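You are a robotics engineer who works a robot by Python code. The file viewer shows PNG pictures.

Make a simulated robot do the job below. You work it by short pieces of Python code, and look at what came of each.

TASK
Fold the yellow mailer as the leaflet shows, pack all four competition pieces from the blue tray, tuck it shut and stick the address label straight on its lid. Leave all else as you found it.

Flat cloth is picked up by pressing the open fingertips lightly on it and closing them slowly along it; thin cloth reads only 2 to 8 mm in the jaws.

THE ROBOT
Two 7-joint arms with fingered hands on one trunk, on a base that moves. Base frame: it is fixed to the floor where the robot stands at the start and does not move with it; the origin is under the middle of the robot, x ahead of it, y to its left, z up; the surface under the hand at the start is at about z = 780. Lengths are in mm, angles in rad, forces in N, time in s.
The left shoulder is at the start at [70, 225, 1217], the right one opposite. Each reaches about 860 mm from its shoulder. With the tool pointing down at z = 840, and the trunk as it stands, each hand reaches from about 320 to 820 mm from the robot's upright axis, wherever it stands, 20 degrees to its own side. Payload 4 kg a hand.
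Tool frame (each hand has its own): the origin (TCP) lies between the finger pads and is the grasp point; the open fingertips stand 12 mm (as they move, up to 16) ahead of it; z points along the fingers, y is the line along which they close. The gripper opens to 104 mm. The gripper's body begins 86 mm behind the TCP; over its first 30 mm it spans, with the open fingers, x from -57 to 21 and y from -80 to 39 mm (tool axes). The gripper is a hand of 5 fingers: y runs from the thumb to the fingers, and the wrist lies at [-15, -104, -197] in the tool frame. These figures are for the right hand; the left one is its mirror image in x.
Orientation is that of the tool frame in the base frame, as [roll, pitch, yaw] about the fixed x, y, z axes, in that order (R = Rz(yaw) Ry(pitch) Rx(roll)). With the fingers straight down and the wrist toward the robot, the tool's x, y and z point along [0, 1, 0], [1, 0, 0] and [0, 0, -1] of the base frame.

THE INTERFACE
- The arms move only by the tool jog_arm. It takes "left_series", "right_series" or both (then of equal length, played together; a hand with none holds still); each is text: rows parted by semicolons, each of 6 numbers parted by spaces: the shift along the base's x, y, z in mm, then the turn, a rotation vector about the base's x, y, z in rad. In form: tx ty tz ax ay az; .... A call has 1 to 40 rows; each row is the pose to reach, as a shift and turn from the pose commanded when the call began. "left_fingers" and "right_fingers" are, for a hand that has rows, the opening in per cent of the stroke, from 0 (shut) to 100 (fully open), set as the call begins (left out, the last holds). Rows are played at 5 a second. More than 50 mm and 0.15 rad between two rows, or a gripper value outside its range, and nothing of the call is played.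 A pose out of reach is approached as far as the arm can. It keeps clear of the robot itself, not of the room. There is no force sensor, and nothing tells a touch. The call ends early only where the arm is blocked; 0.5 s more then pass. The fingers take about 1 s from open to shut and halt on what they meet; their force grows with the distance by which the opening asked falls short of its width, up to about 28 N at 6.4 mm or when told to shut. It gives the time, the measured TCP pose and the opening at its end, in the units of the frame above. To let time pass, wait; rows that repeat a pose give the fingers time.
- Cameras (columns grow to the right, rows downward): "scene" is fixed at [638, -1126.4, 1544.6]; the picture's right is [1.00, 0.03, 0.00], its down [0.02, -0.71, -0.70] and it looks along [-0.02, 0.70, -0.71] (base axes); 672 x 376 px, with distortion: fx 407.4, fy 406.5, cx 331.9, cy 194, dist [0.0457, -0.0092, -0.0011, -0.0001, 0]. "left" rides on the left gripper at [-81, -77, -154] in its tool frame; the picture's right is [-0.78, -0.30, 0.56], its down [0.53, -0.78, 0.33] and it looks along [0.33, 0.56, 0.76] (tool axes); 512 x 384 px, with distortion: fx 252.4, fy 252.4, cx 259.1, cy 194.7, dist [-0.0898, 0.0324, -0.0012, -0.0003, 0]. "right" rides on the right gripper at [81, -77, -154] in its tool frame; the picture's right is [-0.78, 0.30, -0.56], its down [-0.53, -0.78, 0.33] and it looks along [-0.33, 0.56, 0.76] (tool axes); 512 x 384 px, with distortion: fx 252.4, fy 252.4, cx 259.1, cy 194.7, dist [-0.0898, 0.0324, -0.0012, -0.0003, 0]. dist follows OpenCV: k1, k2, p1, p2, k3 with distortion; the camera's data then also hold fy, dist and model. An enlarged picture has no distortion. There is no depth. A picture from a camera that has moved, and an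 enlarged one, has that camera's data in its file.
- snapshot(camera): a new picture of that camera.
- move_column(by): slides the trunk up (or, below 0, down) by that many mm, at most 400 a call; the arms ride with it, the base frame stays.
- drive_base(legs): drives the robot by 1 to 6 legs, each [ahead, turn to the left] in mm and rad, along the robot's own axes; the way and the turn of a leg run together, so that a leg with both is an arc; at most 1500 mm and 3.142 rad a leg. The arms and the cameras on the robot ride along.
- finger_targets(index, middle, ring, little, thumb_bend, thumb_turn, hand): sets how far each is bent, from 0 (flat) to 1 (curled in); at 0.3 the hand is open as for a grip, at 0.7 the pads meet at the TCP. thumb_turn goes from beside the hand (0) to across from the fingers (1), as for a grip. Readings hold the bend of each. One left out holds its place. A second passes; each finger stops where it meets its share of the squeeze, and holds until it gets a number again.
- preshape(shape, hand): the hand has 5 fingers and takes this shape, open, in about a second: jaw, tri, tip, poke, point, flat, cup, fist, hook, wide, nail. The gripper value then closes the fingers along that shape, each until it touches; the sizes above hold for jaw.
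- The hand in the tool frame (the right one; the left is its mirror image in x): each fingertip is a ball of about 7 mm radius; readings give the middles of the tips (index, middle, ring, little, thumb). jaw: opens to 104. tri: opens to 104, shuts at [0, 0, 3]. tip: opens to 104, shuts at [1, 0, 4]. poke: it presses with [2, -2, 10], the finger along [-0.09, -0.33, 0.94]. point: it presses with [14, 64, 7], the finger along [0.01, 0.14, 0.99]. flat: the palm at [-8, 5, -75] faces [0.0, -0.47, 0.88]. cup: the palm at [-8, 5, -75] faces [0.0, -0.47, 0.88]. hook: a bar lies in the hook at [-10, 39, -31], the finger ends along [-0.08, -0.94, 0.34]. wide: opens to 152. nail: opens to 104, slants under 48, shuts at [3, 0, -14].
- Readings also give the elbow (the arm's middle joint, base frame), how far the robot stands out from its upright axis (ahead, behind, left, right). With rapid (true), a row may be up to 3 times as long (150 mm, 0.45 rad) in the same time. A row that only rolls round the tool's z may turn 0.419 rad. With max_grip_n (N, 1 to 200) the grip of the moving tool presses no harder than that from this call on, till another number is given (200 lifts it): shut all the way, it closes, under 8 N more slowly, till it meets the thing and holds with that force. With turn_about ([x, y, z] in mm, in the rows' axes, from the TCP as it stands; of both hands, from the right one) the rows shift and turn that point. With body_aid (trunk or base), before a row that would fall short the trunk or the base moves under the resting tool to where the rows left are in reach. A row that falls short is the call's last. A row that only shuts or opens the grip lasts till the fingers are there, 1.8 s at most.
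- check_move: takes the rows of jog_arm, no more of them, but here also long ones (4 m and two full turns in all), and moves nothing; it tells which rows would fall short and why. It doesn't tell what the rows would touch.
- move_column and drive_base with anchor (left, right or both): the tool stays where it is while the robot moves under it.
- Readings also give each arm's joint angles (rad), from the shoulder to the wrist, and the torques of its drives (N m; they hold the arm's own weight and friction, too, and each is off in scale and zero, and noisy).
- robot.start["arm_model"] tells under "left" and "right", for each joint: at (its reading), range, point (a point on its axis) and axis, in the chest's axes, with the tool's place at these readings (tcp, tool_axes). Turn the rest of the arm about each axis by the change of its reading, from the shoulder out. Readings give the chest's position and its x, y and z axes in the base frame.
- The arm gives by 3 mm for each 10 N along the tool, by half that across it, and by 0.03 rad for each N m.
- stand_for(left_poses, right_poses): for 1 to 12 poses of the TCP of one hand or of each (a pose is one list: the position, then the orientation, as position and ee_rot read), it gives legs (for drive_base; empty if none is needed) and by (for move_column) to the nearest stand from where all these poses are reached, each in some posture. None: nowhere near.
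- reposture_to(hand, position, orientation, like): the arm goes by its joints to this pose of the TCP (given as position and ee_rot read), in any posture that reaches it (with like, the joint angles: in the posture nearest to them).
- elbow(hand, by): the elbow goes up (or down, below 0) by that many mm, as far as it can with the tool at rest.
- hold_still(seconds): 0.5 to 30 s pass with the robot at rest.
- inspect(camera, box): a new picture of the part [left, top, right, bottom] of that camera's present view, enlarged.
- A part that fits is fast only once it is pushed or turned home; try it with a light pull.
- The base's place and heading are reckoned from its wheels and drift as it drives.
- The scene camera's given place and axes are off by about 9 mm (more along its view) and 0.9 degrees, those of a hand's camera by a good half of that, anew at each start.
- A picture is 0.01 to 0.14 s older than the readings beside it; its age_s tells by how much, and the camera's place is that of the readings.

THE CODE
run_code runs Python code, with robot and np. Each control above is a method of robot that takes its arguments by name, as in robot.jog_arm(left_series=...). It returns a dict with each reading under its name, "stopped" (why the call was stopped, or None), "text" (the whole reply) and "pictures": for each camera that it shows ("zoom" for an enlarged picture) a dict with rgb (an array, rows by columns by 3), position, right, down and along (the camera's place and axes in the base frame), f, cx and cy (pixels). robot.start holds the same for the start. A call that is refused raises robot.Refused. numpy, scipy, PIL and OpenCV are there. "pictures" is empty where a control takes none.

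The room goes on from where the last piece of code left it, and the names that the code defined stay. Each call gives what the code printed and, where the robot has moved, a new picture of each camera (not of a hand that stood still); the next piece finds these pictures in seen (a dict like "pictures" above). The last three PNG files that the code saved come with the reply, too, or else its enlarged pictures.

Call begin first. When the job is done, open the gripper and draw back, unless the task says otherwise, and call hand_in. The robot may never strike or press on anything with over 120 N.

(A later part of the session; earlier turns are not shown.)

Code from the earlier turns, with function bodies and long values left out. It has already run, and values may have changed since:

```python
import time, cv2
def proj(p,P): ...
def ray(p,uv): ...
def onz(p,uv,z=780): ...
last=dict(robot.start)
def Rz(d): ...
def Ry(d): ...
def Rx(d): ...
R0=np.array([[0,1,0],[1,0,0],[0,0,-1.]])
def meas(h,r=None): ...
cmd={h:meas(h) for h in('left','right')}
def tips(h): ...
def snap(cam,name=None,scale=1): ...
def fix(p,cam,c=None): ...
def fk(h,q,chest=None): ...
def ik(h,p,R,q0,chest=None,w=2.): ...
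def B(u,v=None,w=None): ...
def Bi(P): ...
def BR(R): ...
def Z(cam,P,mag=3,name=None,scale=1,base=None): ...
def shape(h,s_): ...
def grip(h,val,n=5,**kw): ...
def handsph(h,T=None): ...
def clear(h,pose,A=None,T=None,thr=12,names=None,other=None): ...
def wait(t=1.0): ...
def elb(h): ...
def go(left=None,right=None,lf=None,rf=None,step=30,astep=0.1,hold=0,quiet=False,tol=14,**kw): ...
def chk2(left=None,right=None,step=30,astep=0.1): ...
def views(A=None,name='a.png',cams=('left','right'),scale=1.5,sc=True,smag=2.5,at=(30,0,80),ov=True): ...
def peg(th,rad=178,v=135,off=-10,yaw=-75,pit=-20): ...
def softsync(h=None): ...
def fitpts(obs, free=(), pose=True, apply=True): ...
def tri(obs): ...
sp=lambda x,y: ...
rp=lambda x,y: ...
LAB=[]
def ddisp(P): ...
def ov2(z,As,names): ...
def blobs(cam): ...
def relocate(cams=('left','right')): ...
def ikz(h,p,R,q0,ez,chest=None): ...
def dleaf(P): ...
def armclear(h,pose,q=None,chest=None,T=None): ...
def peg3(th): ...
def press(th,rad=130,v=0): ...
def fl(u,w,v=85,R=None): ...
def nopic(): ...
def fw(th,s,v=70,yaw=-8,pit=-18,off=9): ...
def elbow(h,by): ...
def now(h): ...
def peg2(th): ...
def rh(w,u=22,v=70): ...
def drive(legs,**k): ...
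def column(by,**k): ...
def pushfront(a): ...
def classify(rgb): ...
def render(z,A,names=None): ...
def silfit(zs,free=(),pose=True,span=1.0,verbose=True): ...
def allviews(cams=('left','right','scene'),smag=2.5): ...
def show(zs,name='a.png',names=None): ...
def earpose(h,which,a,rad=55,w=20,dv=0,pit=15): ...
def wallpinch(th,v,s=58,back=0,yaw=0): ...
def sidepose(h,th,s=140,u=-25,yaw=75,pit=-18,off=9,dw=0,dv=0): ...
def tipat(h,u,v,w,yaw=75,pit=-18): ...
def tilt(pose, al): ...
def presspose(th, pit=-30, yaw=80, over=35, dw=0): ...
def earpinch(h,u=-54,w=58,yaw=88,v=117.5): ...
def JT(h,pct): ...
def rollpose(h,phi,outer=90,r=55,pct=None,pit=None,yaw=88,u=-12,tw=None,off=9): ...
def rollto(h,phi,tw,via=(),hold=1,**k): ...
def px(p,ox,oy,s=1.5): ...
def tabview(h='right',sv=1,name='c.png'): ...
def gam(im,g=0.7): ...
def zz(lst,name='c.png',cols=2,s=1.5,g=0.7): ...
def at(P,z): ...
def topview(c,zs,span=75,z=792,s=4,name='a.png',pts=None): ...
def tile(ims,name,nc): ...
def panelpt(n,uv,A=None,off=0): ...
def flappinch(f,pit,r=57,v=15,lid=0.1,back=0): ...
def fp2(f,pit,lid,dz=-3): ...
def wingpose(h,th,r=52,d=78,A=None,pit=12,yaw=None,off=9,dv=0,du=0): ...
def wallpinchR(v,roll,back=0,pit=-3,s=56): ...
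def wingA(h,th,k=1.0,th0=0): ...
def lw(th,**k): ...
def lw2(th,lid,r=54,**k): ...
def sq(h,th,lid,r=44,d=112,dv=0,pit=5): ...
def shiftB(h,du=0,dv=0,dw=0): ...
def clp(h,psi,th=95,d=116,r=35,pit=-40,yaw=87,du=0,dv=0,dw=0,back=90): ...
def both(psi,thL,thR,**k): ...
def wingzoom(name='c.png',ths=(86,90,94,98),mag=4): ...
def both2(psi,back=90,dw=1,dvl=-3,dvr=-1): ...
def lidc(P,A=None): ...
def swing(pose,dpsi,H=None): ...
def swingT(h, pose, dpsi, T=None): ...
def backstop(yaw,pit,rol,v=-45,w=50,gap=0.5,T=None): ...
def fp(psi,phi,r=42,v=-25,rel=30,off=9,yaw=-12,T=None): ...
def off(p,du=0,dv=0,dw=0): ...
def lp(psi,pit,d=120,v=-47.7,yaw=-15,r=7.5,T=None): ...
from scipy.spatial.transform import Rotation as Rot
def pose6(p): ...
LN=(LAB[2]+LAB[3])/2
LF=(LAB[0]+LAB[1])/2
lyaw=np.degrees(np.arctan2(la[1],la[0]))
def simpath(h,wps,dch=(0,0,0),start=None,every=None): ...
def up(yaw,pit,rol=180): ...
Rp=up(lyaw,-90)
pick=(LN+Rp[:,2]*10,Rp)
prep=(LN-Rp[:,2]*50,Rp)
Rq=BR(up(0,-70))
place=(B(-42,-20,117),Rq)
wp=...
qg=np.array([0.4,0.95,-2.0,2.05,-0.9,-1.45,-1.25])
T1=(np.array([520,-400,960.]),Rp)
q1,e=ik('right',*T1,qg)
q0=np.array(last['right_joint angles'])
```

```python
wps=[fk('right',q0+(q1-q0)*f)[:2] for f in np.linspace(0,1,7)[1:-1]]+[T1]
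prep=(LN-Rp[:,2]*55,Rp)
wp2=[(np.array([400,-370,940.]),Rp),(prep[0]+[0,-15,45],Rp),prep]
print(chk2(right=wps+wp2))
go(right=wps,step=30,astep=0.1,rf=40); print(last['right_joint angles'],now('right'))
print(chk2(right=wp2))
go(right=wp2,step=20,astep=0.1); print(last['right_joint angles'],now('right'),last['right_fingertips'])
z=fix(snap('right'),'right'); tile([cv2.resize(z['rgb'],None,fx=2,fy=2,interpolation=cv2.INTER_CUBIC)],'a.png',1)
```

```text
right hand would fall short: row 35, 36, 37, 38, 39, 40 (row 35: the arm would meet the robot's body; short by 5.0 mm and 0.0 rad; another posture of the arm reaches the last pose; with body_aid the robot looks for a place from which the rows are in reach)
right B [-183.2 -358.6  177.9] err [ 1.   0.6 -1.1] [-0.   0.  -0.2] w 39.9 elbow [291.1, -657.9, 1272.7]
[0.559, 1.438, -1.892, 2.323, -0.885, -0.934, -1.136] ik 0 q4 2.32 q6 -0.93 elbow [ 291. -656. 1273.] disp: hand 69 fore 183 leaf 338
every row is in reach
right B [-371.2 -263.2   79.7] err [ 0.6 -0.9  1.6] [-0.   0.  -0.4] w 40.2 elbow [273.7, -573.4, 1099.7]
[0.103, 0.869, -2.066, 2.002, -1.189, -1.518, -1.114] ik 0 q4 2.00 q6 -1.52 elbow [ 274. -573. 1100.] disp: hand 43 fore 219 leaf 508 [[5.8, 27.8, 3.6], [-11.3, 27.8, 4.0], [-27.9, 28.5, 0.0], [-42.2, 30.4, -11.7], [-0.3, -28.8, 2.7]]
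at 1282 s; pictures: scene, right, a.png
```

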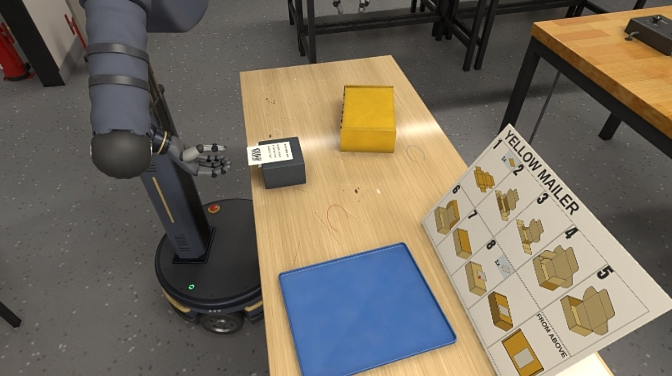

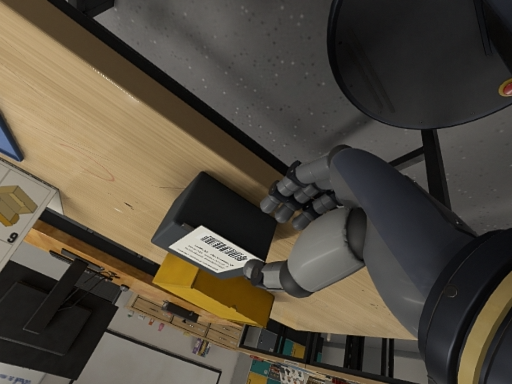

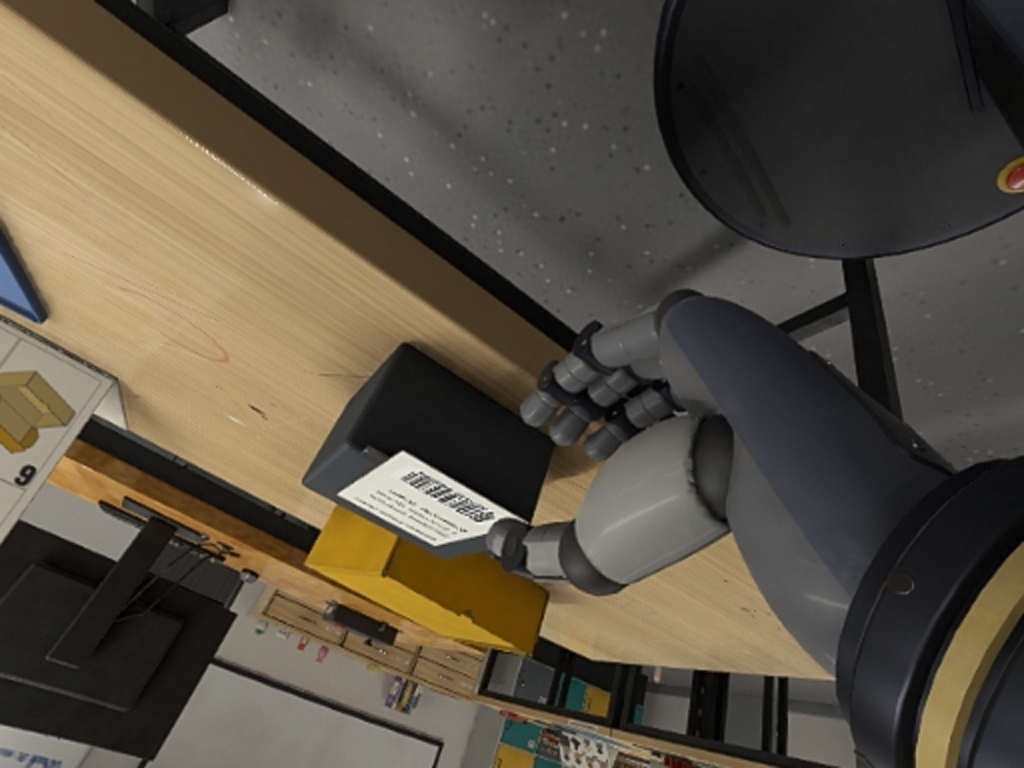

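```python
LC=(LN+LF)/2
za=Z('right',LC,4); zb=Z('scene',LC+[-50,0,0],6)
def mark(z,pts,g=0.7,s=2,col=(255,0,0)):
    im=np.ascontiguousarray(gam(cv2.resize(z['rgb'],None,fx=s,fy=s,interpolation=cv2.INTER_CUBIC),g))
    for q in proj(z,np.array(pts)): cv2.drawMarker(im,tuple(np.round((q+.5)*s-.5).astype(int)),col,cv2.MARKER_CROSS,9,1)
    return im
tile([mark(za,LAB+list(tips('right')))],'a.png',1); tile([mark(zb,LAB+list(tips('right')))],'b.png',1)
```

```text
at 1282 s; pictures: a.png, b.png
```

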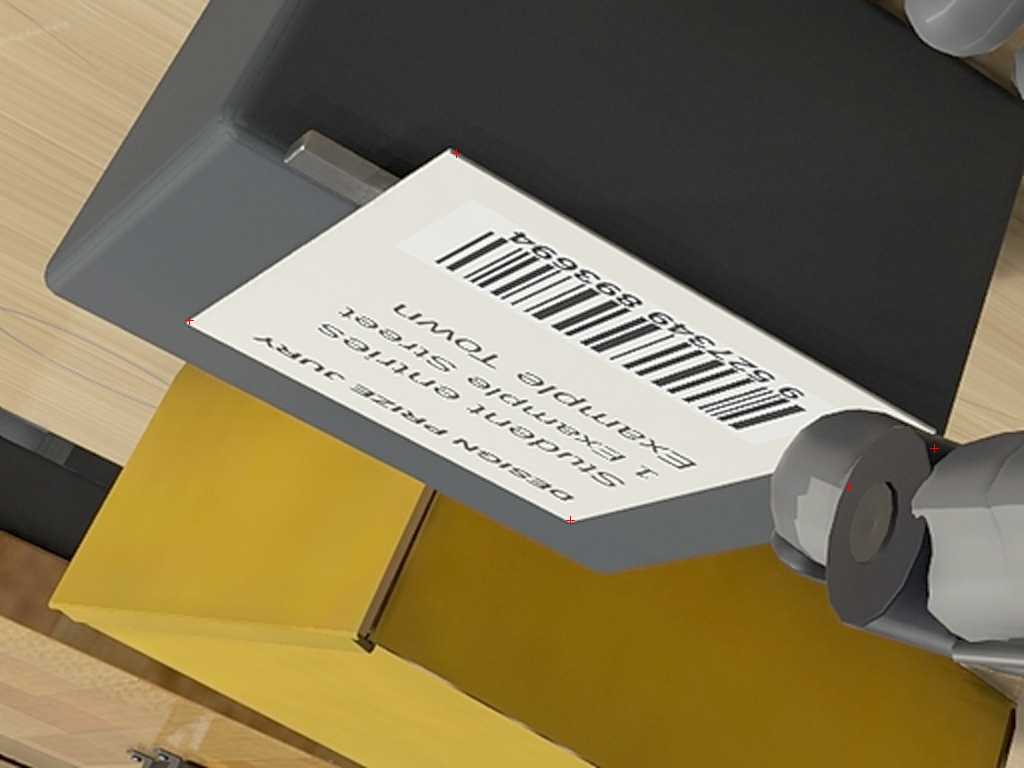

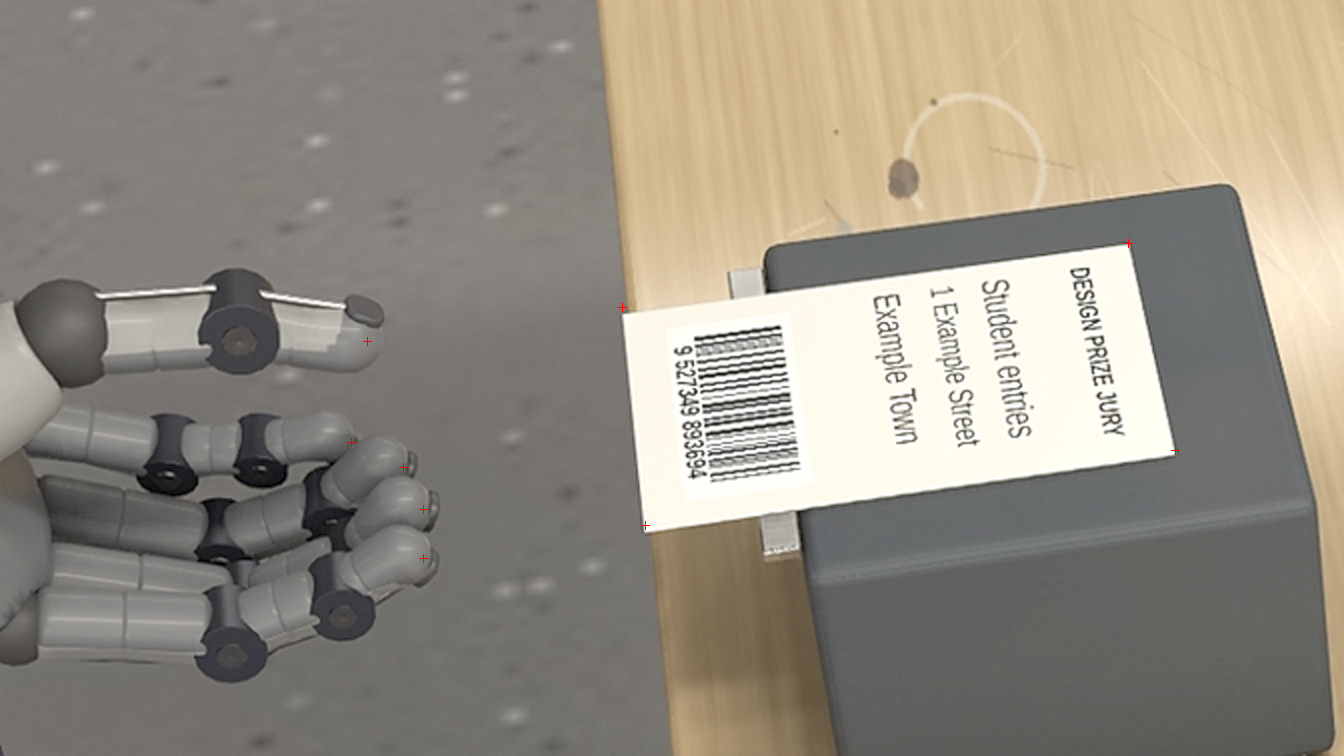

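```python
def px(a): return (np.array(a,float)+.5)/2-.5
for a,b in (((451,151),(646,532)),((189,323),(1176,455)),((571,521),(1130,245))): print(tri([(za,px(a)),(zb,px(b))]))
print(onz(zb,px((623,314)),857.6))
LN=np.array([389.2,-283.8,857.7])
pick=(LN+Rp[:,2]*8+[0,0,-0.5],Rp)
go(right=[(pick[0]-Rp[:,2]*20,Rp)],step=10,rf=28); go(right=[pick],step=5,hold=1)
print(meas('right')[0]-pick[0],tips('right'))
za=Z('right',LN,4); zb=Z('scene',LC+[-30,0,0],6)
tile([mark(za,list(tips('right')))],'a.png',1); tile([mark(zb,list(tips('right')))],'b.png',1)
```

```text
(array([ 398.1, -321.2,  857.6]), [0.5, 0.5])
(array([ 509.9, -293.7,  857. ]), [0.7, 0.7])
(array([ 492.5, -220. ,  857.4]), [0.3, 0.3])
[ 380.2 -246.7  857.6]
right B [-331.5 -249.4   76.5] err [-0.9  1.4  0.3] [ 0.1  0.  -0.4] w 28.4 elbow [296.8, -573.0, 1100.8]
right B [-311.1 -244.1   76. ] err [ 0.1  1.3 -0.2] [ 0.1  0.1 -0.4] w 28.4 elbow [299.3, -572.3, 1099.4]
[ 0.1  1.3 -0.2] [[ 402.2 -285.5  836.4]
 [ 398.3 -268.7  836.1]
 [ 390.4 -252.3  833.8]
 [ 375.5 -241.7  833.3]
 [ 400.3 -280.8  878.8]]
at 1285 s; pictures: scene, right, a.png, b.png
```

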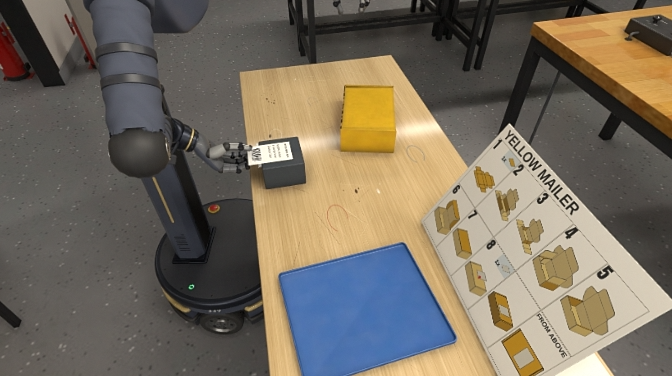

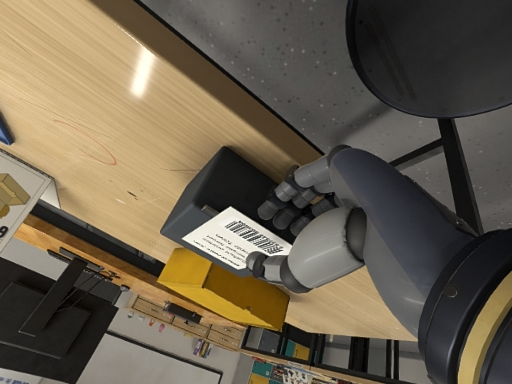

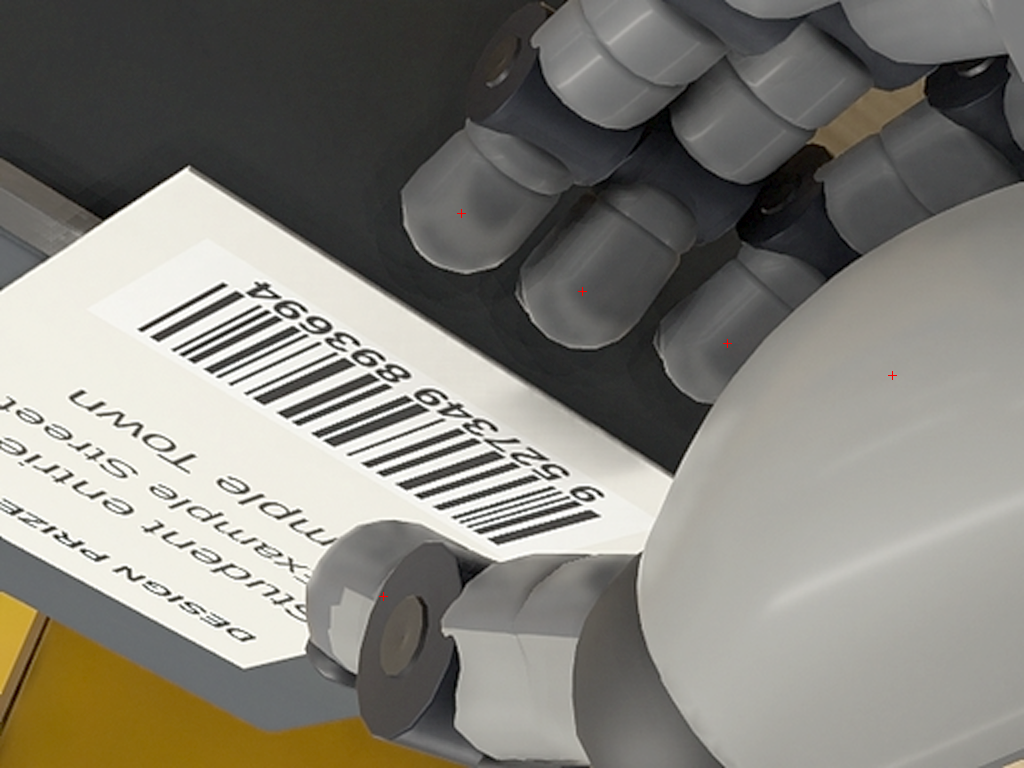

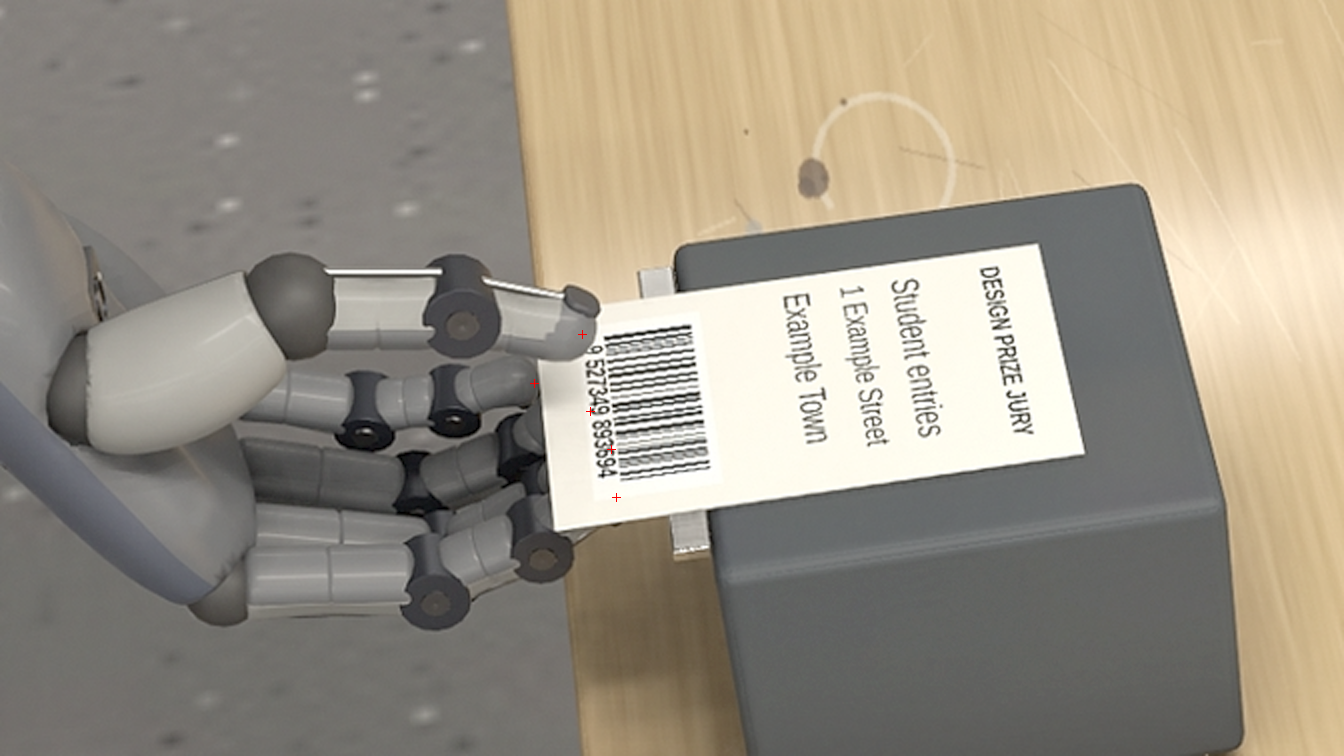

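```python
pick=(pick[0]+Rp[:,2]*2+[0,-1,0],Rp)
go(right=[pick],step=5,hold=1,rf=12); print(last['right_fingertips'])
go(right=[pick],hold=4,rf=0,max_grip_n=10); print(last['right_fingertips'],last['right_width'])
za=Z('right',LN+[20,5,0],3); zb=Z('scene',LC+[-30,0,0],6)
tile([mark(za,LAB)],'a.png',1); tile([mark(zb,LAB)],'b.png',1)
```

```text
right B [-308.9 -245.4   75.5] err [ 0.4  0.5 -0.7] [ 0.2  0.1 -0.4] w 15.2 elbow [302.4, -571.3, 1102.5]
[[5.6, 11.6, 2.9], [-11.4, 12.0, 3.1], [-27.9, 13.7, -0.1], [-43.2, 15.7, -11.4], [1.0, -7.6, 0.3]]
right B [-309.  -245.3   75.5] err [ 0.3  0.6 -0.7] [ 0.1  0.  -0.4] w 0.0 elbow [302.6, -572.8, 1102.0]
[[5.4, 2.1, 4.0], [-11.2, 2.8, 3.3], [-26.8, 2.5, 0.7], [-42.2, 2.1, -12.6], [-0.3, -7.6, 3.5]] 0.0
at 1287 s; pictures: scene, right, a.png, b.png
```

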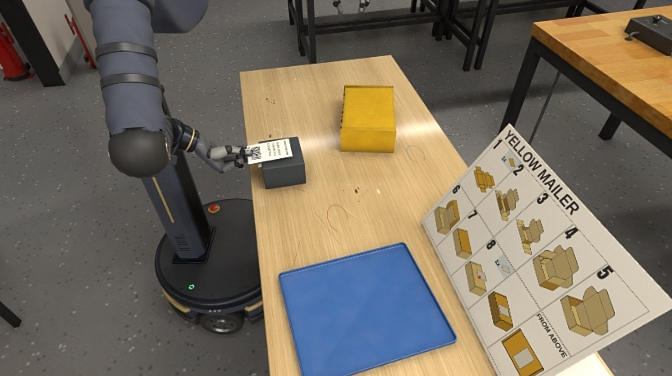

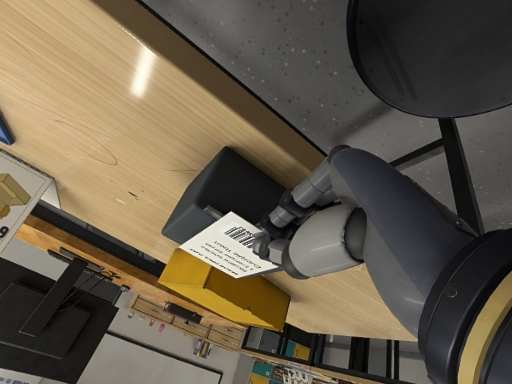

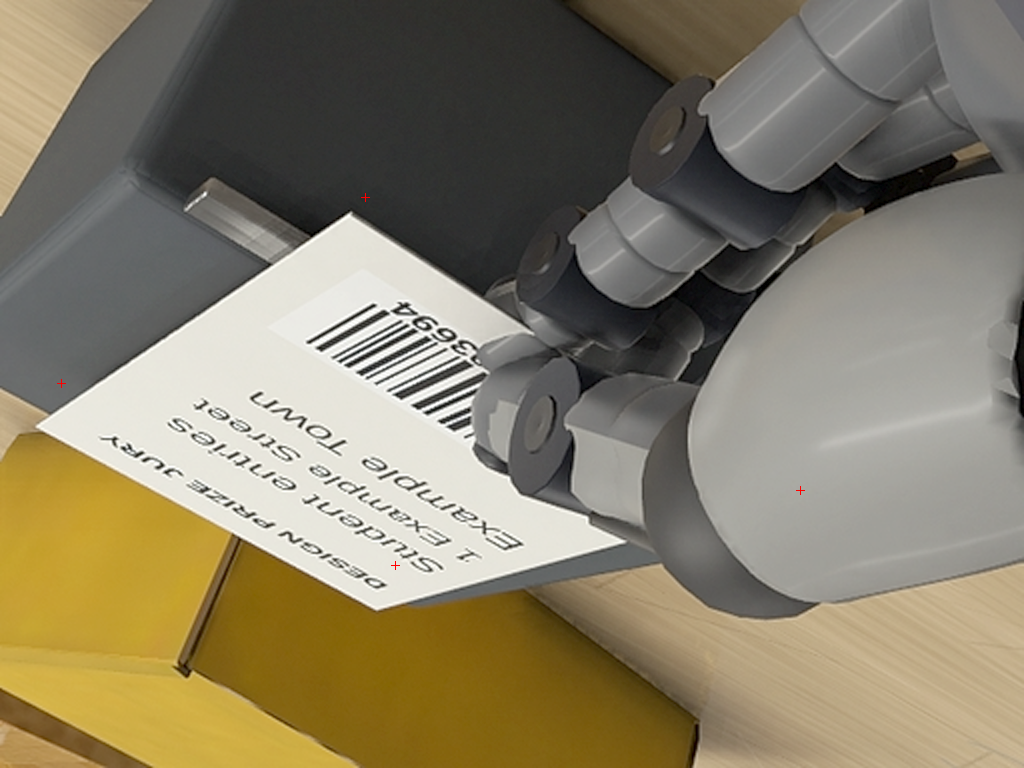

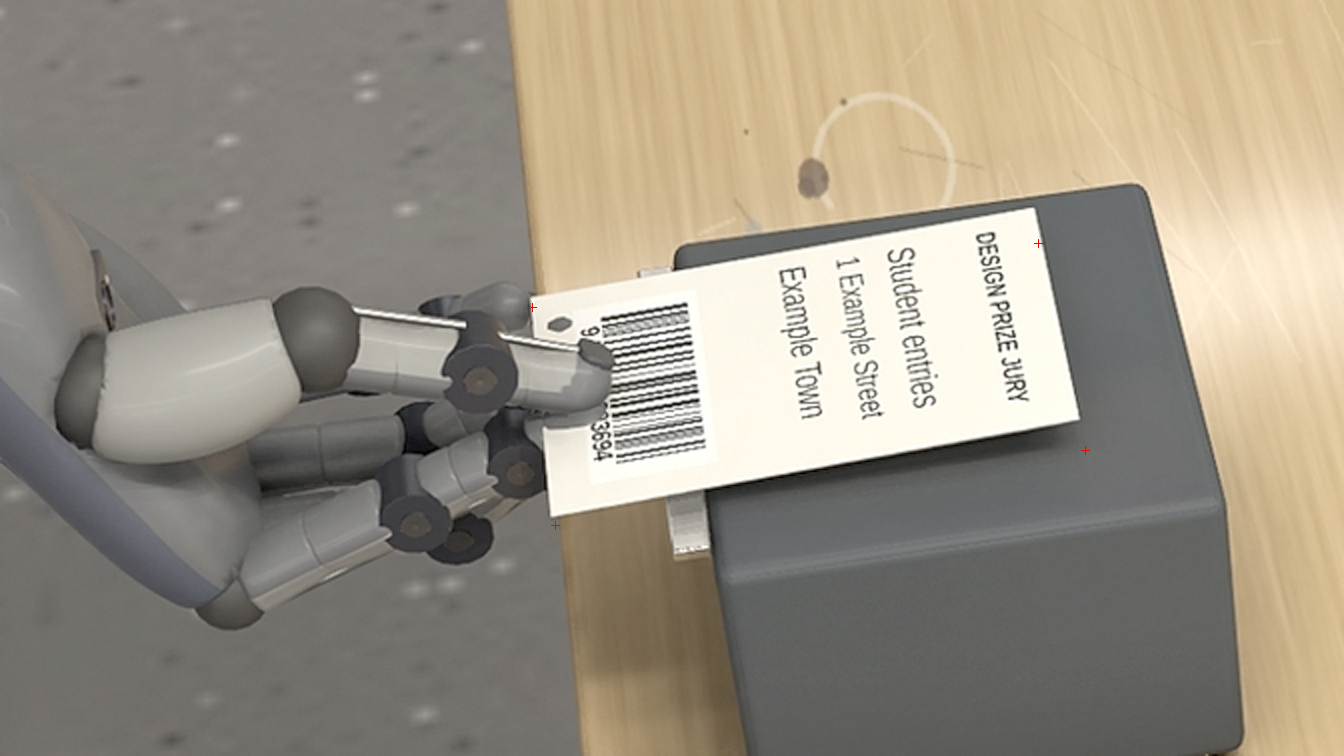

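```python
go(right=[(pick[0]+[0,0,10],Rp),(pick[0]+[0,0,60],Rp)],step=5,hold=1); print(last['right_fingertips'],last['right_width'])
p,R=meas('right'); Cn=p+R@np.array([0,-6,47.])
za=Z('right',Cn,3); zb=Z('scene',Cn,6)
tile([mark(za,[Cn])],'a.png',1); tile([mark(zb,[Cn])],'b.png',1)
```

```text
right B [-308.7 -246.2  136.5] err [ 0.6 -0.3  0.3] [ 0.1  0.1 -0.2] w 0.0 elbow [301.6, -594.4, 1125.2]
[[5.4, 2.1, 4.0], [-11.2, 2.8, 3.3], [-26.8, 2.5, 0.7], [-42.2, 2.1, -12.6], [-0.3, -7.6, 3.5]] 0.0
at 1290 s; pictures: scene, right, a.png, b.png
```

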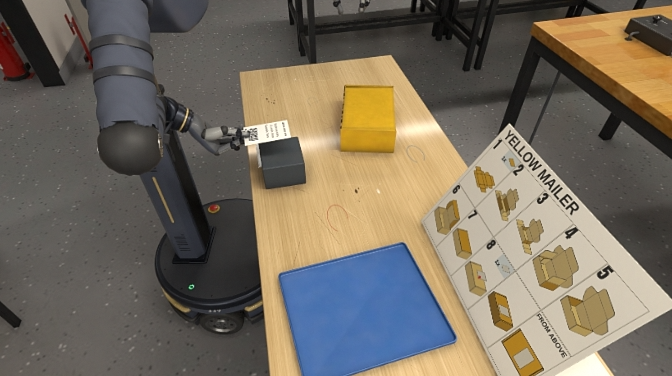

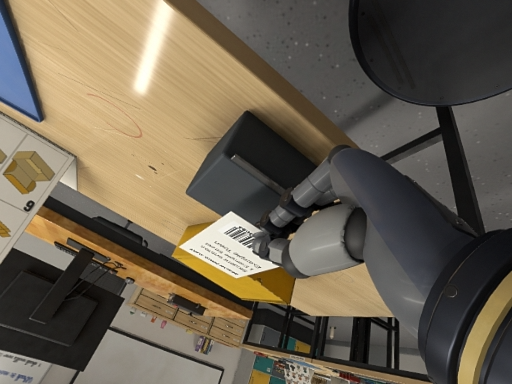

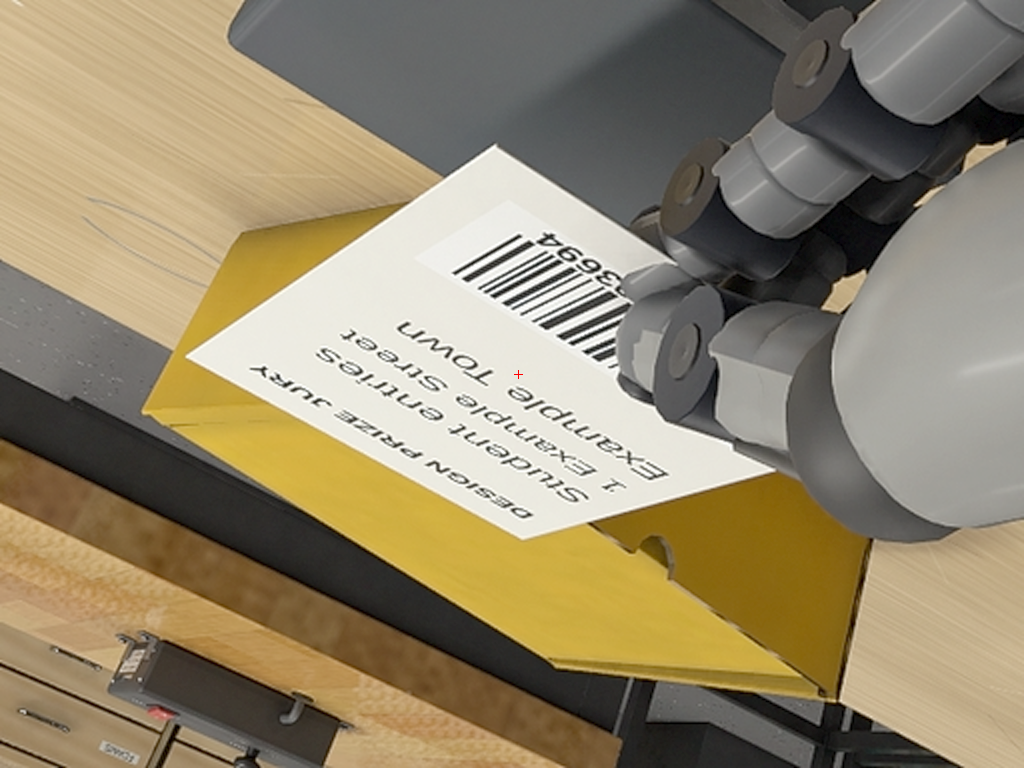

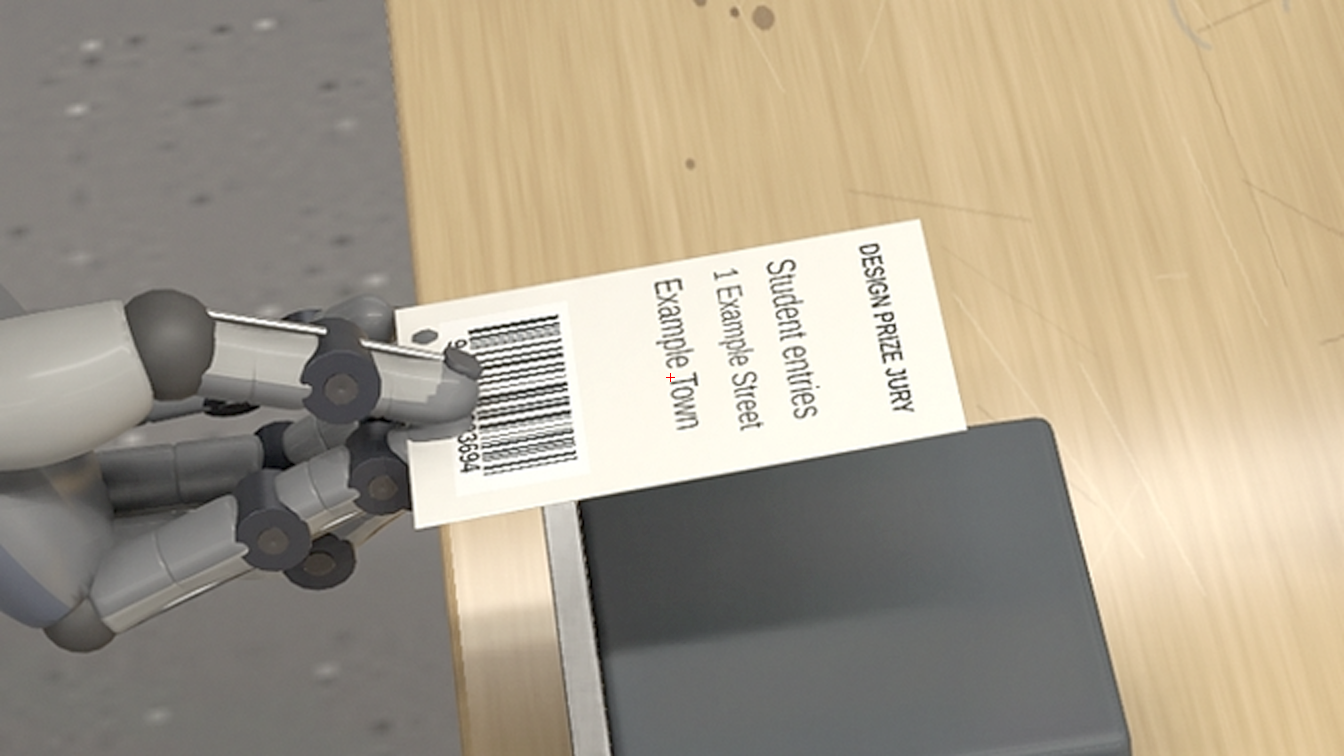

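```python
from scipy.optimize import least_squares
LQ={'FL':(57.5,37.5,0),'FR':(57.5,-37.5,0),'NR':(-57.5,-37.5,0),'NL':(-57.5,37.5,0)}
LQa=np.array(list(LQ.values()))
def fitlabel(obs,p0,R0_):
    def f(x):
        R=Rot.from_rotvec(x[3:]).as_matrix()@R0_; out=[]
        for z,k,uv in obs:
            P=p0+x[:3]+R@np.array(LQ[k]); d=ray(z,uv); e=P-z['position']; out+=list(e-d*(e@d))
        return np.array(out)
    s=least_squares(f,np.zeros(6)); return p0+s.x[:3],Rot.from_rotvec(s.x[3:]).as_matrix()@R0_,np.abs(s.fun).max()
obs=[(za,'NR',px((496,145))),(za,'FR',px((186,358))),(za,'FL',px((524,539))),(zb,'NR',px((415,529))),(zb,'FR',px((967,430))),(zb,'FL',px((920,219))),(zb,'NL',px((395,309)))]
pl,Rl,res=fitlabel(obs,Cn,Rz(13.6)); print(pl,Rot.from_matrix(Rl).as_euler('xyz',degrees=True),res)
p,R=meas('right'); LT=(R.T@(pl-p),R.T@Rl); print(LT[0],LT[1].round(3).tolist())
def labpose(tau,u=57.5,v=-20,w=80.5,yaw=0,rol=0):
    Rl=BR(Rz(yaw)@Ry(tau)@Rx(rol)); c=B(u,v,w)-Rl@np.array([57.5,0,0]); R=Rl@LT[1].T
    return (c-R@LT[0],R)
for tau in (12,14,16,18,20):
    P=labpose(tau); print(tau,Bi(P[0]),clear('right',P,thr=15),'|',armclear('right',P))
```

```text
[ 446.5 -271.1  925.3] [ 1.3 -2.6 13.6] 0.6808175625113932
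[-0.5 -7.9 48.4] [[-0.004, -1.0, 0.021], [-0.048, -0.021, -0.999], [0.999, -0.005, -0.048]]
12 [-47.6 -20.4  97.1] front:middle1 -7- | lid:middle1 -4- | flap:middle1 -3+ | ik 0 q4 1.55 q6 -1.48 elbow [ 440. -345. 1054.] disp: hand 119 fore 130 leaf 407
14 [-47.  -20.4 100.8] front:middle1 -3- | lid:middle1 1- | flap:middle1 1- | ik 0 q4 1.56 q6 -1.50 elbow [ 443. -345. 1056.] disp: hand 120 fore 136 leaf 407
16 [-46.2 -20.4 104.4] front:middle1 1- | lid:middle1 5- | flap:middle1 5- | ik 0 q4 1.57 q6 -1.51 elbow [ 446. -345. 1059.] disp: hand 122 fore 141 leaf 407
18 [-45.3 -20.4 108. ] front:middle1 6- | lid:middle1 9- | flap:middle1 9- | ik 0 q4 1.58 q6 -1.53 elbow [ 449. -345. 1061.] disp: hand 125 fore 147 leaf 407
20 [-44.3 -20.4 111.6] front:middle1 11- | lid:middle1 14- | flap:middle1 14- | ik 0 q4 1.58 q6 -1.55 elbow [ 452. -344. 1063.] disp: hand 128 fore 151 leaf 407
at 1290 s; pictures: none, as the robot has not moved
```

```python
RLp=BR(Rz(-90)@Ry(-10)@R0)
Lr=(B(40,110,210),RLp)
print(chk2(left=[Lr,(B(45,-20,92),RLp)]))
go(left=[Lr],step=25); shape('left','tip'); grip('left',30,4); print(last['left_fingertips'])
hov=labpose(18,w=105)
WR=[(cmd['right'][0]+[0,0,45],Rp),(B(-170,-60,185),BR(up(3,-82))),off(hov,-15,0,25),hov]
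for w in WR: print(clear('right',w,thr=30,other=(Lr,None)),'|',armclear('right',w))
print(chk2(right=WR))
go(right=WR,step=15,astep=0.06,hold=1); print(last['right_fingertips'],now('right'))
zs=[fix(snap('left'),'left'),fix(snap('right'),'right'),Z('scene',B(0,0,90),3)]
show(zs,names=['base','lid','front','sideL','sideR','spL','spR'])
```

```text
every row is in reach
left B [ 39.4 108.6 208.6] err [-0.7 -1.4 -1.4] [0.1 0.3 0.2] w 44.9 elbow [487.3, 294.4, 1206.2]
[[0.4, 21.4, 4.1], [9.8, -4.2, -46.6], [24.2, -7.7, -54.3], [36.1, -7.4, -62.3], [-0.5, -23.2, 3.2]]
 | ik 0 q4 2.42 q6 -1.53 elbow [ 299. -601. 1139.] disp: hand 66 fore 227 leaf 484
 | ik 0 q4 2.11 q6 -1.83 elbow [ 391. -392. 1032.] disp: hand 117 fore 128 leaf 460
 | ik 0 q4 1.73 q6 -1.69 elbow [ 452. -345. 1063.] disp: hand 143 fore 151 leaf 422
front:middle0 29- | ik 0 q4 1.64 q6 -1.59 elbow [ 454. -345. 1064.] disp: hand 134 fore 153 leaf 410
every row is in reach
right B [-42.1 -19.8 131.7] err [ 3.2  0.5 -0.8] [0.2 0.2 0. ] w 0.0 elbow [438.5, -337.6, 1051.8]
[[5.7, 3.4, 3.9], [-10.0, 3.8, 3.9], [-28.0, 3.8, -0.9], [-42.2, 2.1, -12.6], [-1.0, -7.2, 3.6]] ik 0 q4 1.62 q6 -1.59 elbow [ 440. -340. 1055.] disp: hand 136 fore 143 leaf 409
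at 1303 s; pictures: scene, right, left, a.png, s_a.png
```

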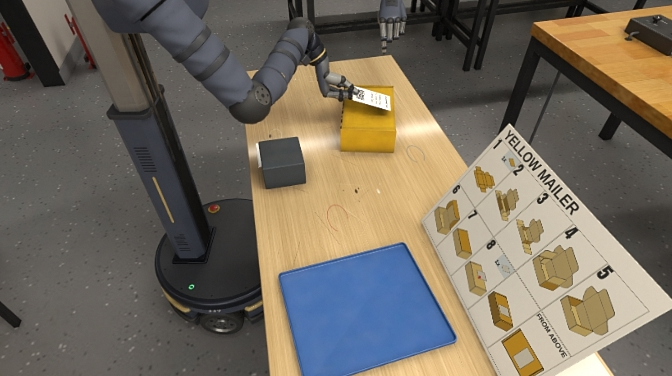

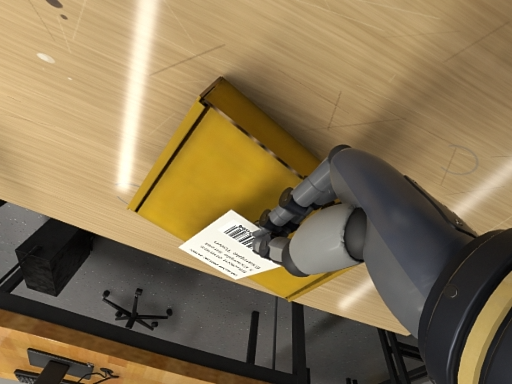

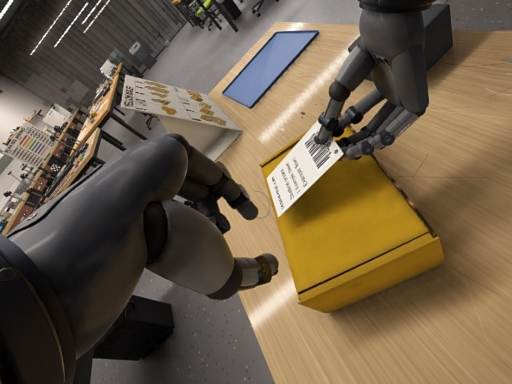

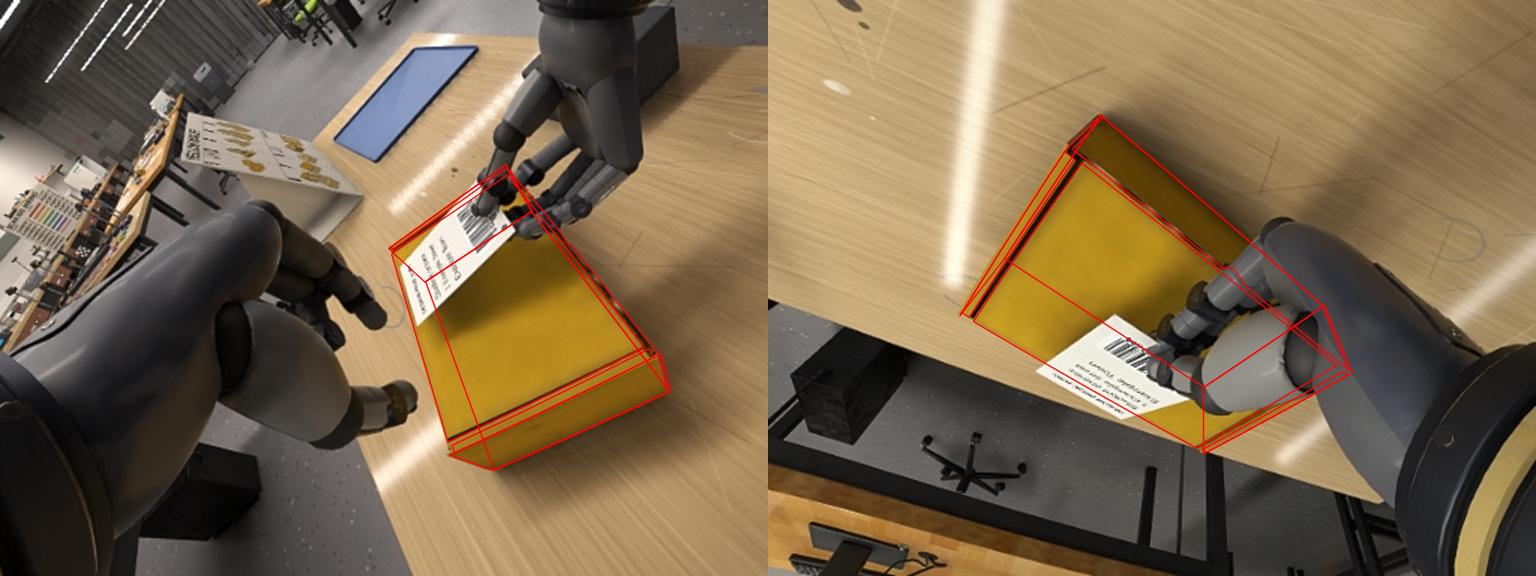

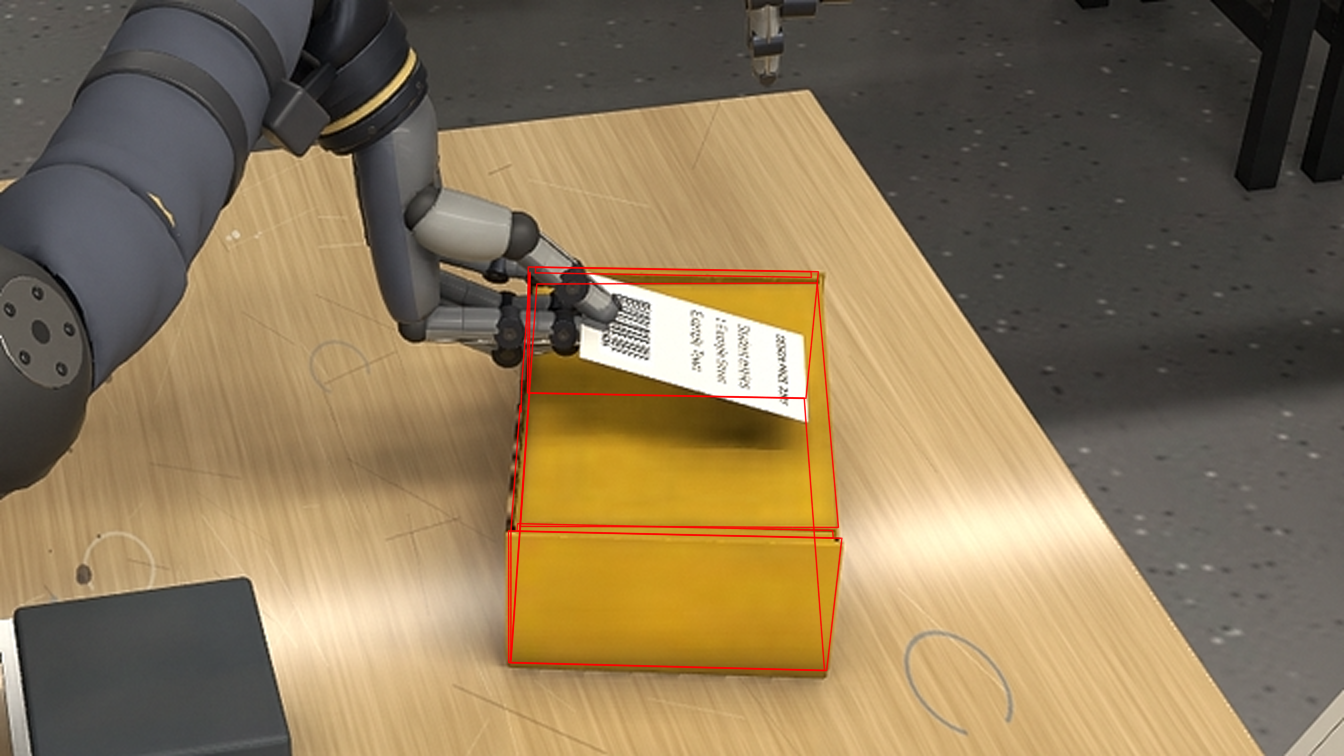

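```python
silfit(zs,[],span=0.3)
go(right=[labpose(18,w=87)],step=5,hold=2)
def labnow():
    p,R=meas('right'); return (p+R@LT[0])+LQa@(R@LT[1]).T
print(Bi(labnow()))
BC={'bl':(78,122.5,80),'br':(78,-122.5,80),'fr':(-78,-122.5,80),'fl':(-78,122.5,80)}
def three(ms=5.5,ml=2.2,mr=1.9):
    zz_=[Z('scene',B(0,0,85),ms),Z('left',B(0,10,80),ml),Z('right',B(0,-10,80),mr)]
    return zz_
z3=three()
for z,n in zip(z3,'abc'): tile([mark(z,list(labnow())+list(B(np.array(list(BC.values())))),g=0.8)],n+'.png',1)
```

```text
silfit [716.  -48.2] -2.27 {} cost 3177 -> 3068
right B [-45.1 -18.5 114.3] err [ 0.3  1.9 -0.2] [ 0.2  0.3 -0.2] w 0.0 elbow [435.6, -340.1, 1049.2]
[[ 57.7  19.2  86.3]
 [ 57.4 -55.8  86.1]
 [-51.8 -55.5 122.2]
 [-51.5  19.4 122.5]]
at 1304 s; pictures: scene, right, a.png, b.png, c.png
```

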